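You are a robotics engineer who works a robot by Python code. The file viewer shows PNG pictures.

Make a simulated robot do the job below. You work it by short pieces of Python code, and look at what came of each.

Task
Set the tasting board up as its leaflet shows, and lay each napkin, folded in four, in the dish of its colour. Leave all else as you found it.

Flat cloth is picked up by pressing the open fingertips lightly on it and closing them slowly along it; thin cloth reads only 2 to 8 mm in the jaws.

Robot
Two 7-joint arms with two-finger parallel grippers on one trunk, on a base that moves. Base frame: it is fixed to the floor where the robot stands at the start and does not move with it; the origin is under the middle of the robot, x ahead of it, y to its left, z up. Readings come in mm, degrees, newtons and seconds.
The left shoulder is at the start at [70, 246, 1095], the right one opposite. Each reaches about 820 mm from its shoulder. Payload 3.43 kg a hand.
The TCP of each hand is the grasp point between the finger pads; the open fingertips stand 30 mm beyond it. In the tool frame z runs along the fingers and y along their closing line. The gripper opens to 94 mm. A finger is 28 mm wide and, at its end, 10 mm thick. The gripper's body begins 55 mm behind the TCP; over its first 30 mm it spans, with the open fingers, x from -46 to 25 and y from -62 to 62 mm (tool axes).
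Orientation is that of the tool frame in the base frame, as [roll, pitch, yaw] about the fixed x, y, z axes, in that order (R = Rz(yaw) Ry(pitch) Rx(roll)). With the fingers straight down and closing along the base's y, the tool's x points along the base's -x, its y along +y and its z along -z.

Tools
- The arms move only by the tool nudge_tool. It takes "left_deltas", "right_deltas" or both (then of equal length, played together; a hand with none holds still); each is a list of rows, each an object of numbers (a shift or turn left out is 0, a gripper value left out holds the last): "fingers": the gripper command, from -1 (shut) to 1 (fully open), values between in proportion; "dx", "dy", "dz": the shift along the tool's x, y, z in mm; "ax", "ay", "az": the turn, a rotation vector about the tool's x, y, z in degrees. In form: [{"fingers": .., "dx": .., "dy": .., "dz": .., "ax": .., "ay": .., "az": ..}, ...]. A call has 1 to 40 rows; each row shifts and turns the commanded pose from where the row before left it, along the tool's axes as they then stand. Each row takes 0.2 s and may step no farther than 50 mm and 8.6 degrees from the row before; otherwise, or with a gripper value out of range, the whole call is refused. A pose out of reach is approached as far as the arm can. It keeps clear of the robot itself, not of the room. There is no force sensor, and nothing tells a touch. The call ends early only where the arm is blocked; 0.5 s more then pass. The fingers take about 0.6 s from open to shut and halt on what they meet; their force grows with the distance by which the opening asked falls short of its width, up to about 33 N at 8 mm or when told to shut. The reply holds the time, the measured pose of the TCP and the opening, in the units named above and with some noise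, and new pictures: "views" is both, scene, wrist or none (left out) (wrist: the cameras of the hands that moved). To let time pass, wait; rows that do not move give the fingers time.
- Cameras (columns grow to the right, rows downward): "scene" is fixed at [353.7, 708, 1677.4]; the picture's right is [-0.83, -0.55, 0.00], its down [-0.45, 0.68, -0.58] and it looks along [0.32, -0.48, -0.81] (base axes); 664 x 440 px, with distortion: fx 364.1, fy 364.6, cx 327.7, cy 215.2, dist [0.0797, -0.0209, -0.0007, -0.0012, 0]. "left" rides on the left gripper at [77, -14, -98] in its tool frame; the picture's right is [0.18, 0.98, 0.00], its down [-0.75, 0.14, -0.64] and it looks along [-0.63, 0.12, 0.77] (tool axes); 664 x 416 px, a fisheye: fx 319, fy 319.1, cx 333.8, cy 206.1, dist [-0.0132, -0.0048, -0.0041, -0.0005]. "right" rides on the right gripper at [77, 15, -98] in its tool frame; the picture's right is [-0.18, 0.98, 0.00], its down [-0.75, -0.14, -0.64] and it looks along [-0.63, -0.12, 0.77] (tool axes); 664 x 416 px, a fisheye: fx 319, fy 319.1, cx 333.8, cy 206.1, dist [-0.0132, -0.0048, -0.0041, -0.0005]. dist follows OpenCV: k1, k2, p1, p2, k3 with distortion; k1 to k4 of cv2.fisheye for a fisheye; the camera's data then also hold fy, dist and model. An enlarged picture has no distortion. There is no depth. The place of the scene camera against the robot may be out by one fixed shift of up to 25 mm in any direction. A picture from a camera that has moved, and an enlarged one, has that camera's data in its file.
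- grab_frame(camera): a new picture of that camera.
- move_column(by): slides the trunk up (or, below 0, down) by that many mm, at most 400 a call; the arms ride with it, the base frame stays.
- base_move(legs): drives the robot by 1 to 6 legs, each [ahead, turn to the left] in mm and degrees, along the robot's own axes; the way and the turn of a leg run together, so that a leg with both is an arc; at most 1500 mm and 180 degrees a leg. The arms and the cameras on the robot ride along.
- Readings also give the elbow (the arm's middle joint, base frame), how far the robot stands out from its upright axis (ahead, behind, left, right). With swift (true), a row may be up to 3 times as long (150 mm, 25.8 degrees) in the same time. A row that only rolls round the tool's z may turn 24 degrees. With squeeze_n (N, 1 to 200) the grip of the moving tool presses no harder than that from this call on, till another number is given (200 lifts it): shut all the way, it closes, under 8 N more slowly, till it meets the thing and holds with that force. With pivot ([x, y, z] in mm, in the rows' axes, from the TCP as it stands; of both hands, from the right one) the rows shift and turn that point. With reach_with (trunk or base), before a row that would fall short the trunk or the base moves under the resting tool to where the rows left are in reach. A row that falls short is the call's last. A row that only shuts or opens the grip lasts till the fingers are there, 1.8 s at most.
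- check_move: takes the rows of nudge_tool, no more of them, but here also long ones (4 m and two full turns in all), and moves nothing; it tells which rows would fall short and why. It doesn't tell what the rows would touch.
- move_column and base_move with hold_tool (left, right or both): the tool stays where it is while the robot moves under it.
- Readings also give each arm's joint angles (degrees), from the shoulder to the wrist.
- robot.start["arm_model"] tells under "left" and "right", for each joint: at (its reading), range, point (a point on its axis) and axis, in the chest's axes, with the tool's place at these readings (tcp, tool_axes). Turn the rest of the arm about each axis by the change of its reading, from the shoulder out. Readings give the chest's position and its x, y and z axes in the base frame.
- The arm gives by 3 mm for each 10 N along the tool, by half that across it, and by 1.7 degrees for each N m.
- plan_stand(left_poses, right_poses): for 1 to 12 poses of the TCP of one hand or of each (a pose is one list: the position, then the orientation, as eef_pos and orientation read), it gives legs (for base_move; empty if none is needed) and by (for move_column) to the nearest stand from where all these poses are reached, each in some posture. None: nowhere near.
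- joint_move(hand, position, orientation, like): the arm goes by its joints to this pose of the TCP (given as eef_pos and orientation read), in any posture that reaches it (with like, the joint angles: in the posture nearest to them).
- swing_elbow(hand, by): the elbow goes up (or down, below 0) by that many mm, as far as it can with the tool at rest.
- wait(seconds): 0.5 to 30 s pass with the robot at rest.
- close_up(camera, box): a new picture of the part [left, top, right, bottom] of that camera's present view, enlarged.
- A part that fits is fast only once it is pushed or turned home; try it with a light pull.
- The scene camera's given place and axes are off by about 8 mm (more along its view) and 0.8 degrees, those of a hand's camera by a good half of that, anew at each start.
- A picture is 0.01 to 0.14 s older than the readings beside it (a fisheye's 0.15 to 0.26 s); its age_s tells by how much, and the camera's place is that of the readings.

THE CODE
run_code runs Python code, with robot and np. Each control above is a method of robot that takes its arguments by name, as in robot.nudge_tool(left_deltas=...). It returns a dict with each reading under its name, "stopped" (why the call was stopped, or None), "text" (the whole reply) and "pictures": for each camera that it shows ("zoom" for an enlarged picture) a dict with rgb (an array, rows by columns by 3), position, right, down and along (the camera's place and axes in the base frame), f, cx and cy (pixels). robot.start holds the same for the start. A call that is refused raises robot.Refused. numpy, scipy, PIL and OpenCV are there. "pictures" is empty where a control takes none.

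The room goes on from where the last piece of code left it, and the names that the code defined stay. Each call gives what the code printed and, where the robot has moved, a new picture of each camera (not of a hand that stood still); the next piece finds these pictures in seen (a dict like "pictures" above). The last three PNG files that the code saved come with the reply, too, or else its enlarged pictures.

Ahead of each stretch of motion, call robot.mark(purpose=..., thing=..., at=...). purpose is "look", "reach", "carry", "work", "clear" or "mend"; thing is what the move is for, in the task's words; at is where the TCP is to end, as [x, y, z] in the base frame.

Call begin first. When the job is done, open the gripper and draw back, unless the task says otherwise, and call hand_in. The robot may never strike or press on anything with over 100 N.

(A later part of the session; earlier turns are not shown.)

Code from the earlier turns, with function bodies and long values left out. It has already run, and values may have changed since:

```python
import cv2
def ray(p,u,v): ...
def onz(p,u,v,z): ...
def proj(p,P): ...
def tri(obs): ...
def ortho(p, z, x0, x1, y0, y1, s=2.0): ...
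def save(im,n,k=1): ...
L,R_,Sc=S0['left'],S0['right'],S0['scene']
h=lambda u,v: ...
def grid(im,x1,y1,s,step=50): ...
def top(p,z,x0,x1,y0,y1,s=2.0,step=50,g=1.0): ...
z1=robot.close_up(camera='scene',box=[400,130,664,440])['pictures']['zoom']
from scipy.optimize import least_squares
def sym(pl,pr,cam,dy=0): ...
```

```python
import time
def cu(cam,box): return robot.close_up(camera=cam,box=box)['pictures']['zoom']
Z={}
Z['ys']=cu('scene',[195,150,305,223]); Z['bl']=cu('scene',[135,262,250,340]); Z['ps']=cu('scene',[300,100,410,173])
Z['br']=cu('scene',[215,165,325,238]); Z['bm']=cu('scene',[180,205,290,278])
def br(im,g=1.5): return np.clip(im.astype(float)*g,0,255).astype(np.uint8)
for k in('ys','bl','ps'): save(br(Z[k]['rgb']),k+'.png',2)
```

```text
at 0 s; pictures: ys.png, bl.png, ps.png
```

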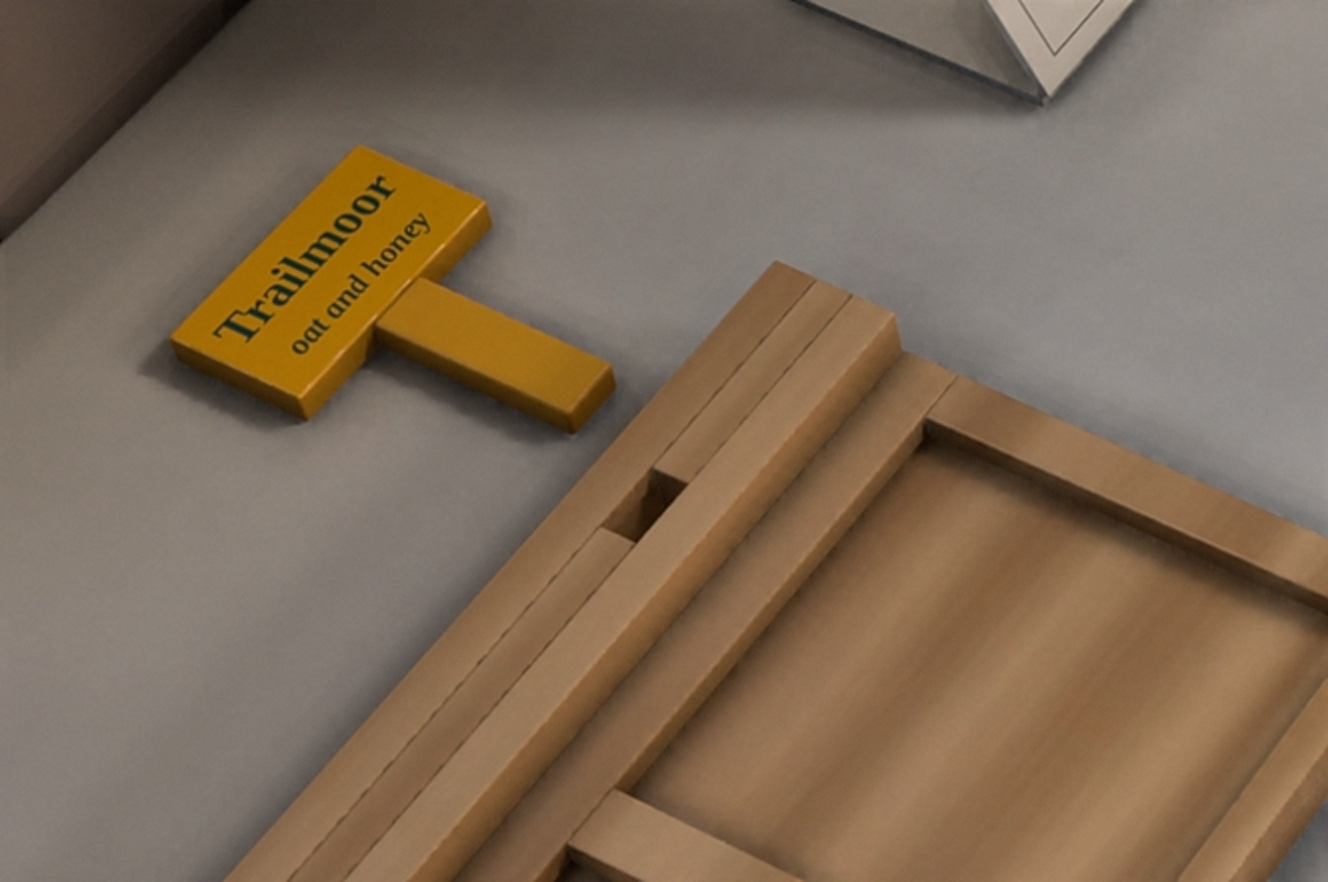

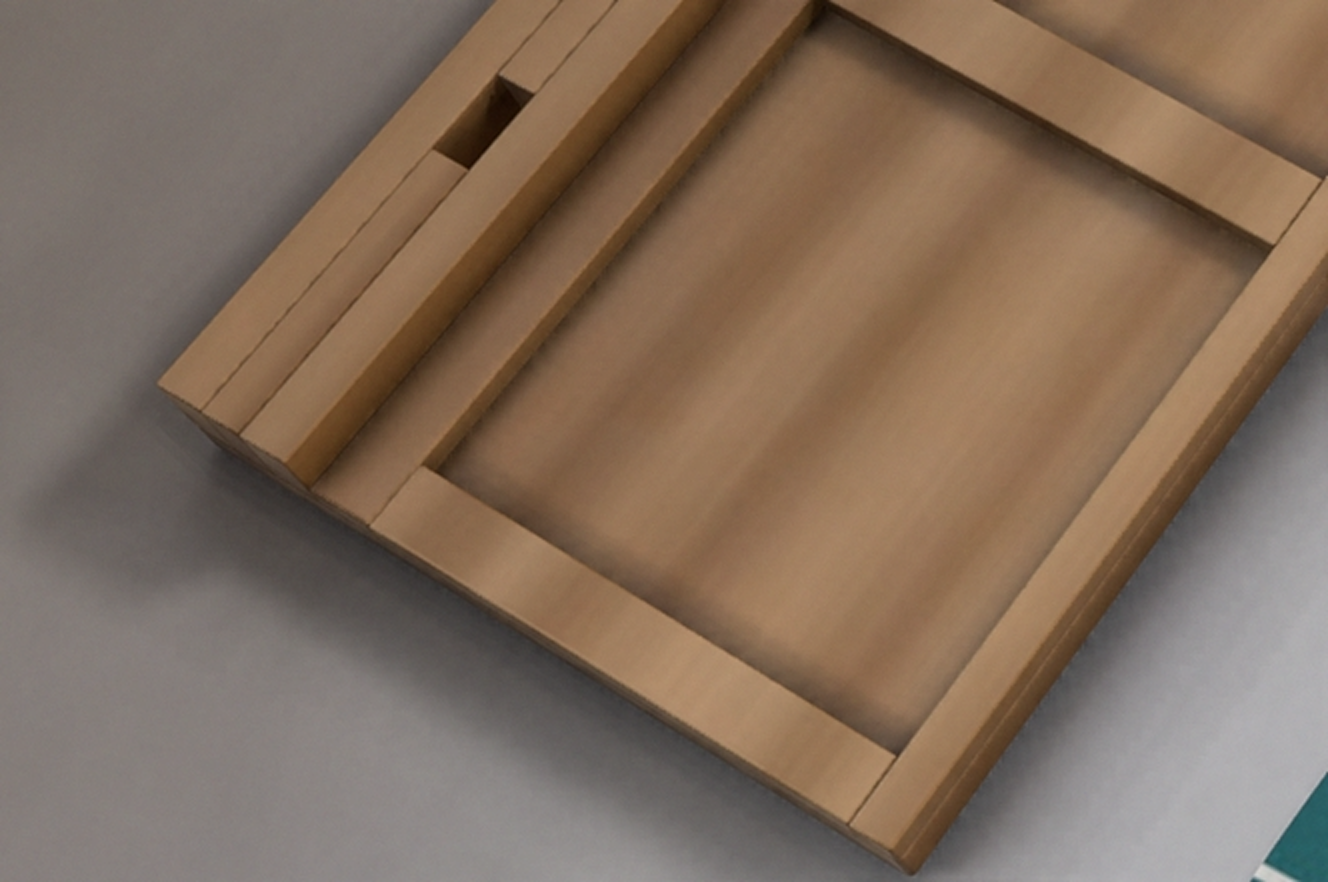

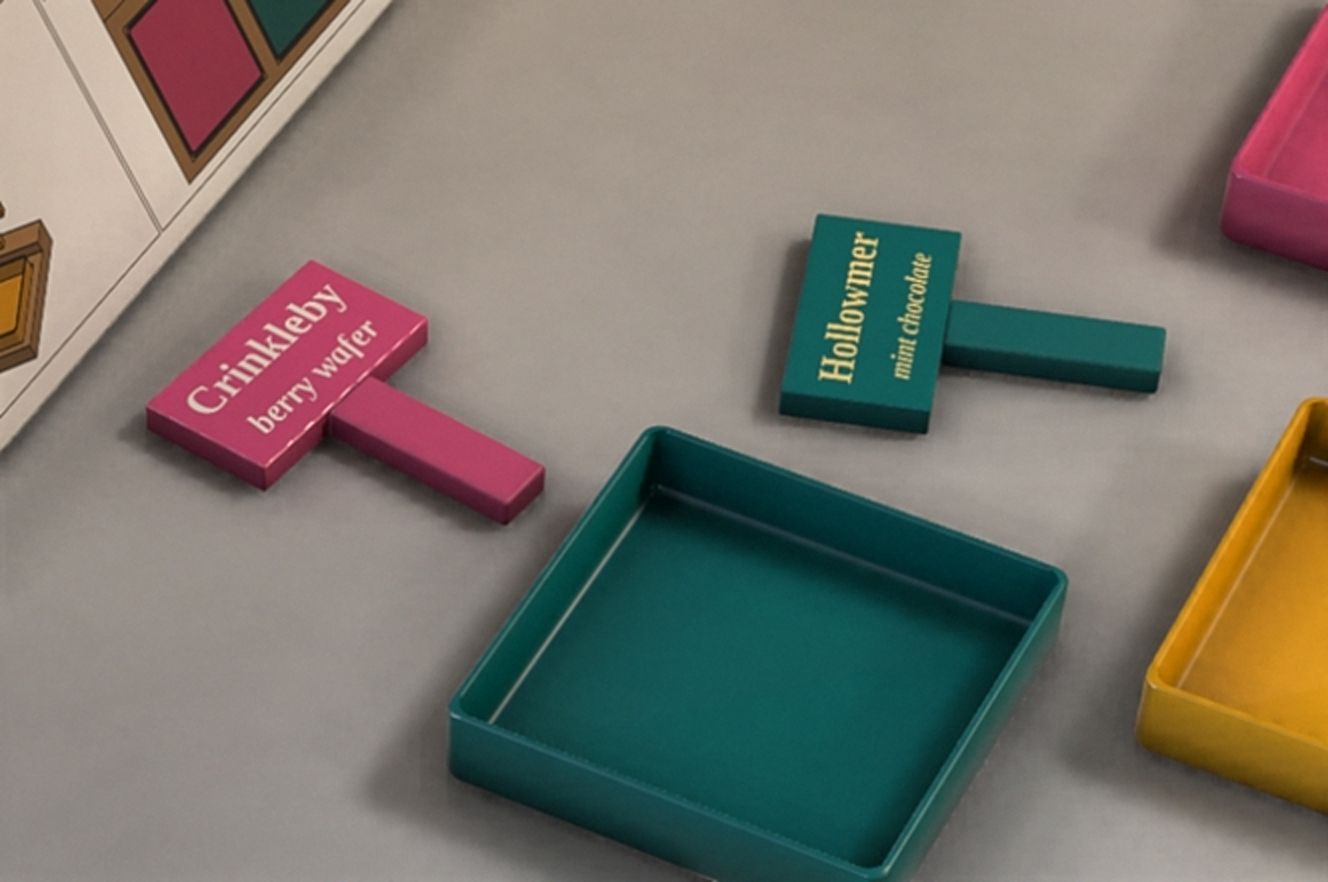

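```python
Z['Ra']=cu('right',[470,100,664,250]); Z['Rb']=cu('right',[530,200,664,345]); Z['Rd']=cu('right',[250,165,430,290])
for k in('Ra','Rb','Rd'): save(br(Z[k]['rgb'],1.1),k+'.png',2)
```

```text
at 0 s; pictures: Ra.png, Rb.png, Rd.png
```

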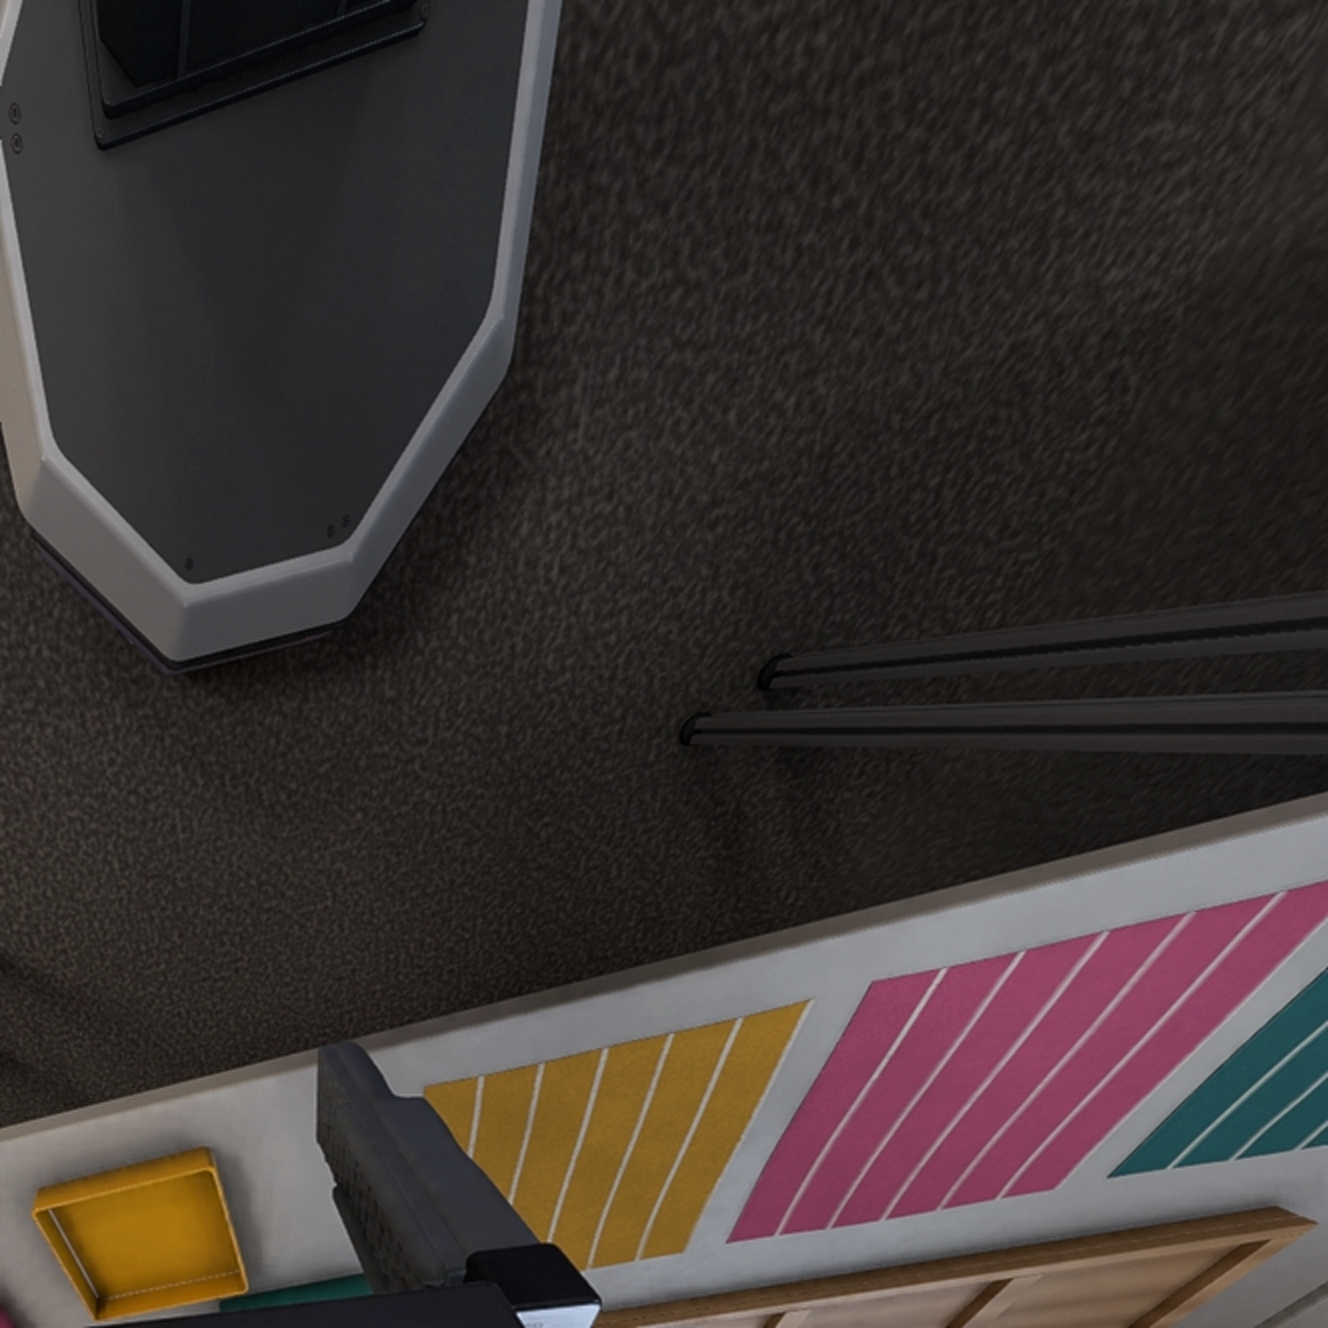

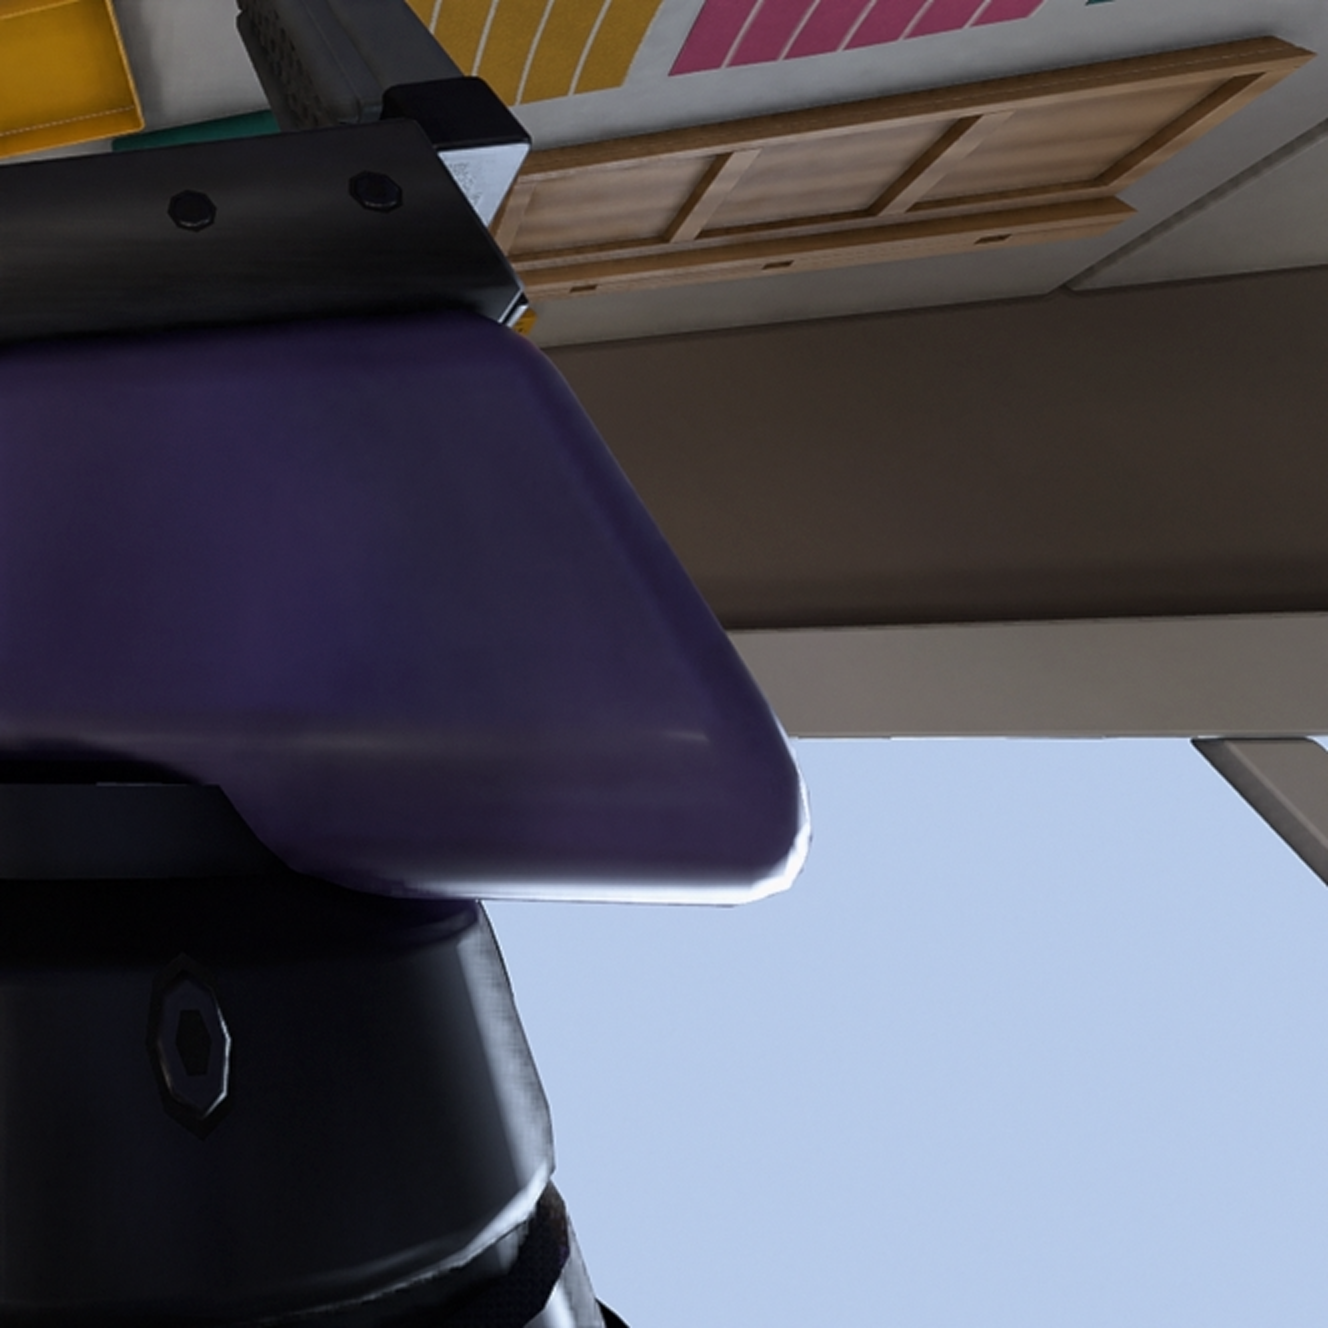

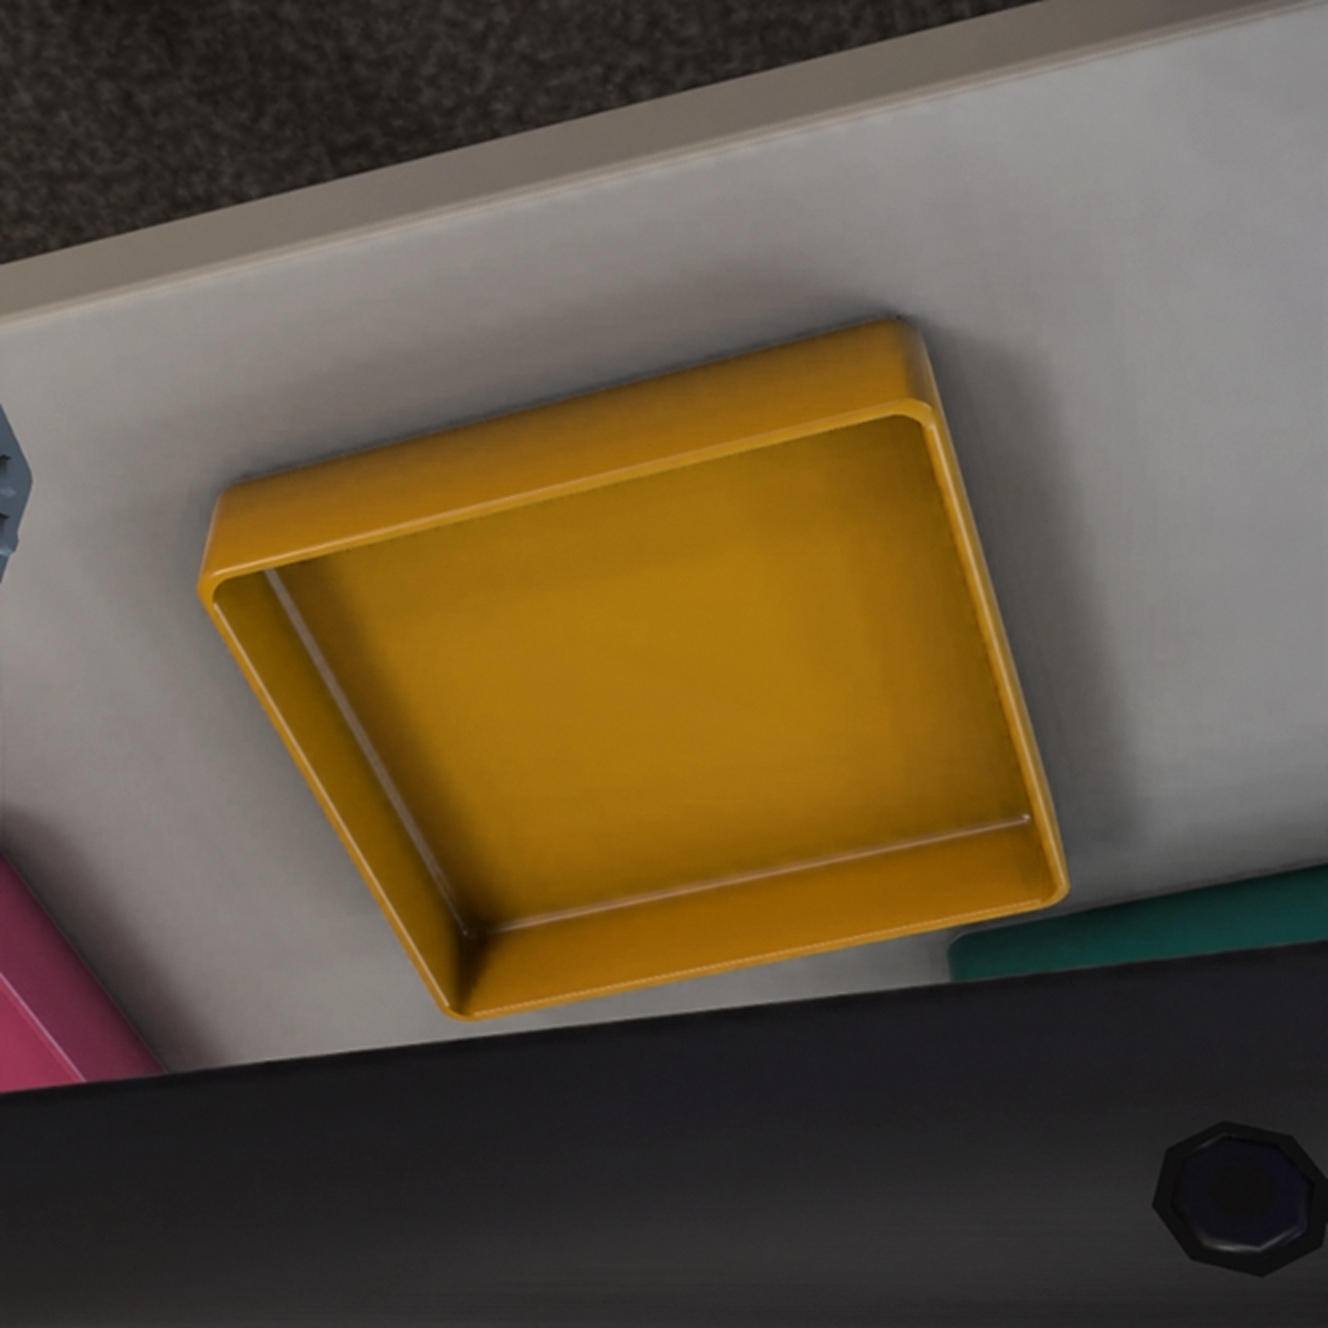

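```python
Z['La']=cu('left',[200,150,420,290]); Z['Lb']=cu('left',[450,170,620,295]); Z['Ld']=cu('left',[10,150,150,260])
for k in('La','Lb','Ld'): save(br(Z[k]['rgb'],1.1),k+'.png',2)
```

```text
at 0 s; pictures: La.png, Lb.png, Ld.png
```

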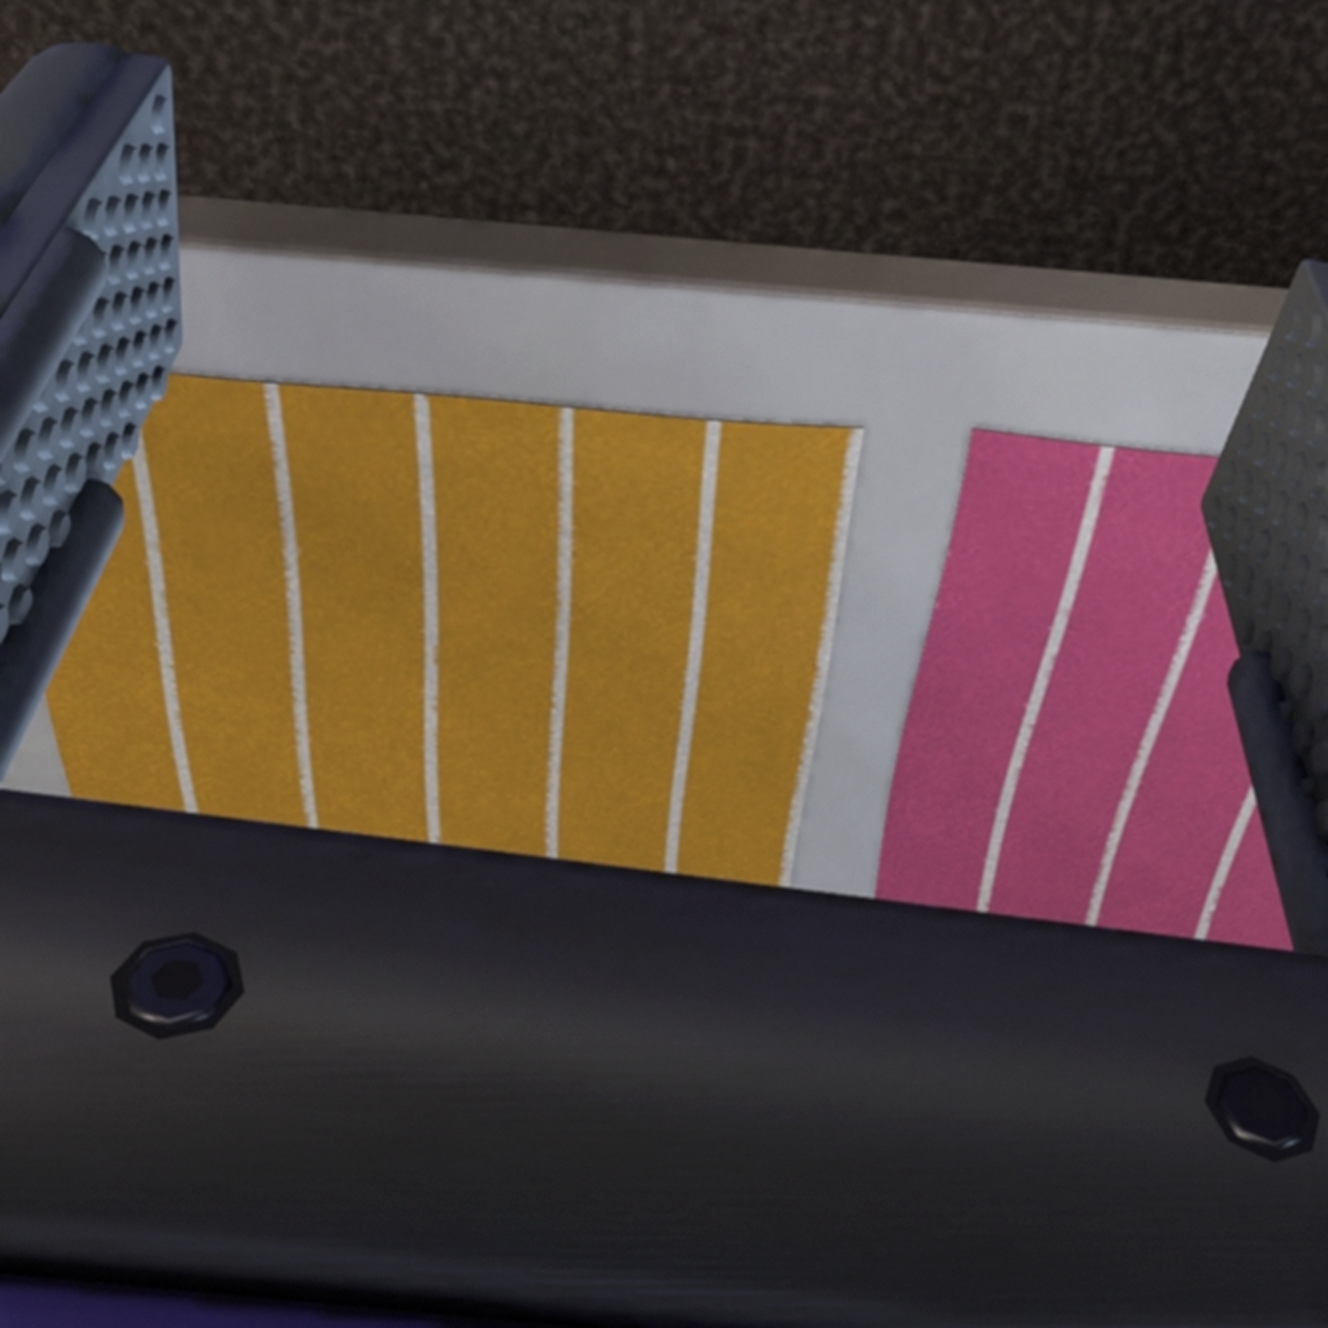

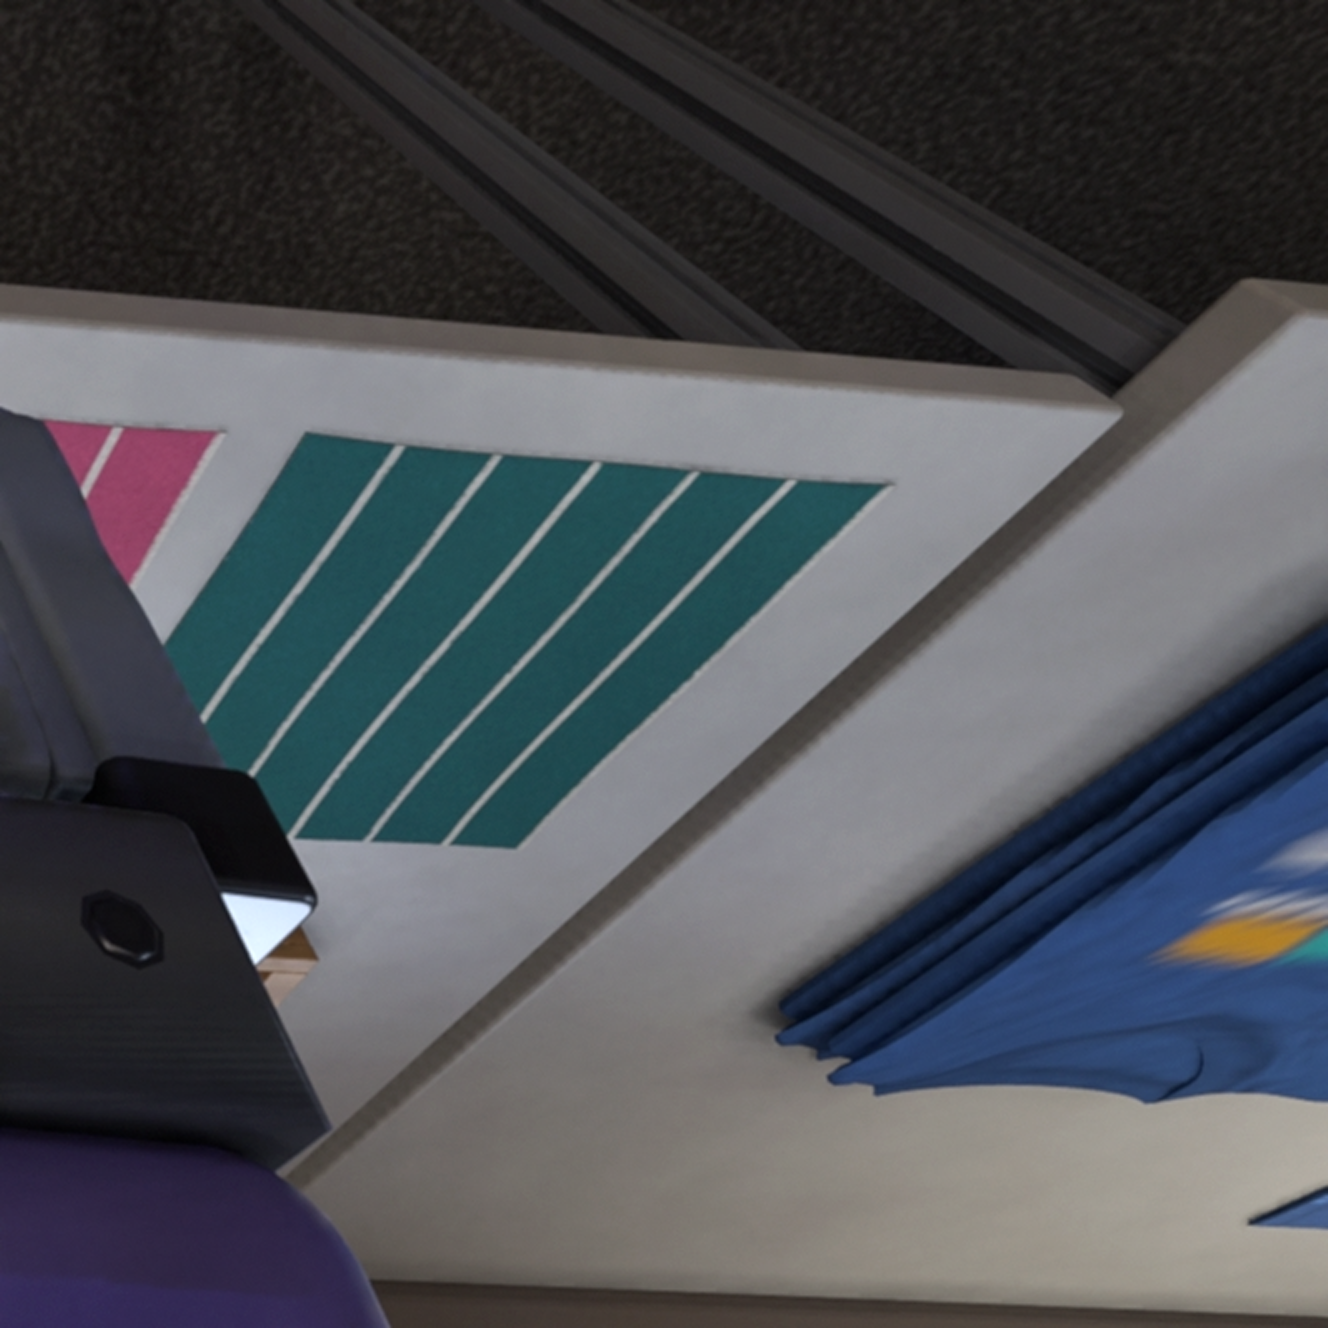

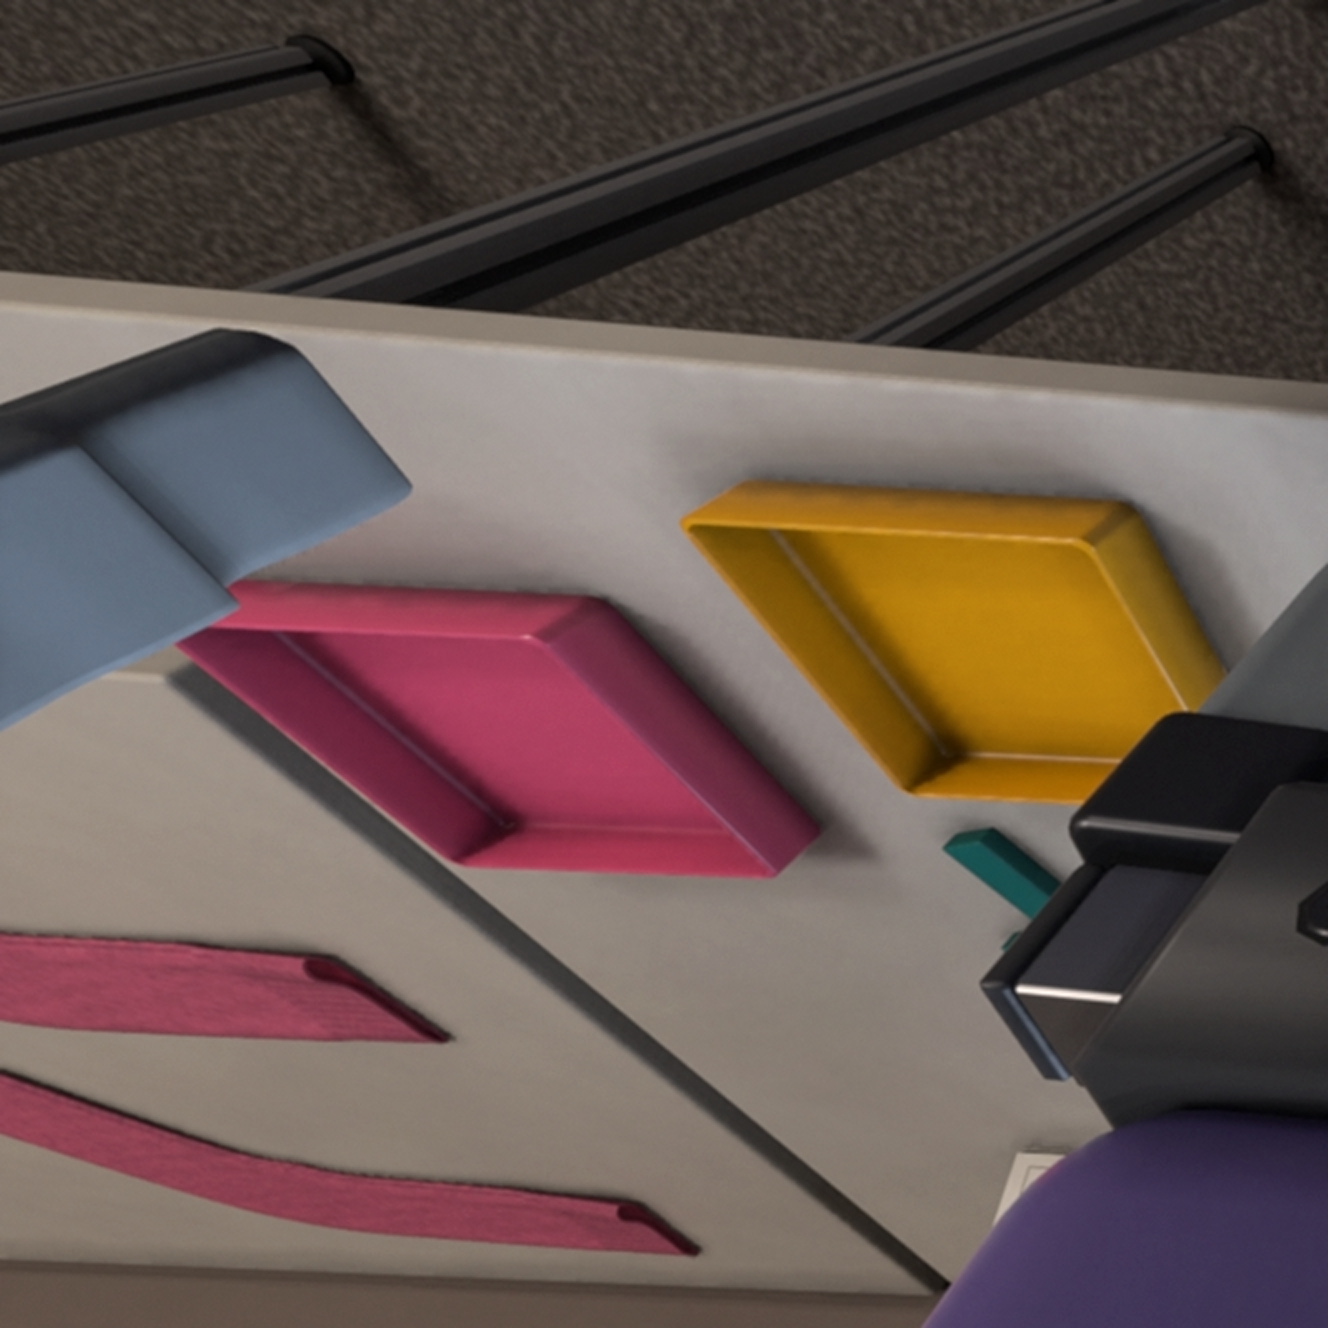

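```python
Z['sd']=cu('scene',[350,85,485,178])
for k in('sd','br','bm'): save(br(Z[k]['rgb'],1.4),k+'.png',2)
```

```text
at 0 s; pictures: sd.png, br.png, bm.png
```

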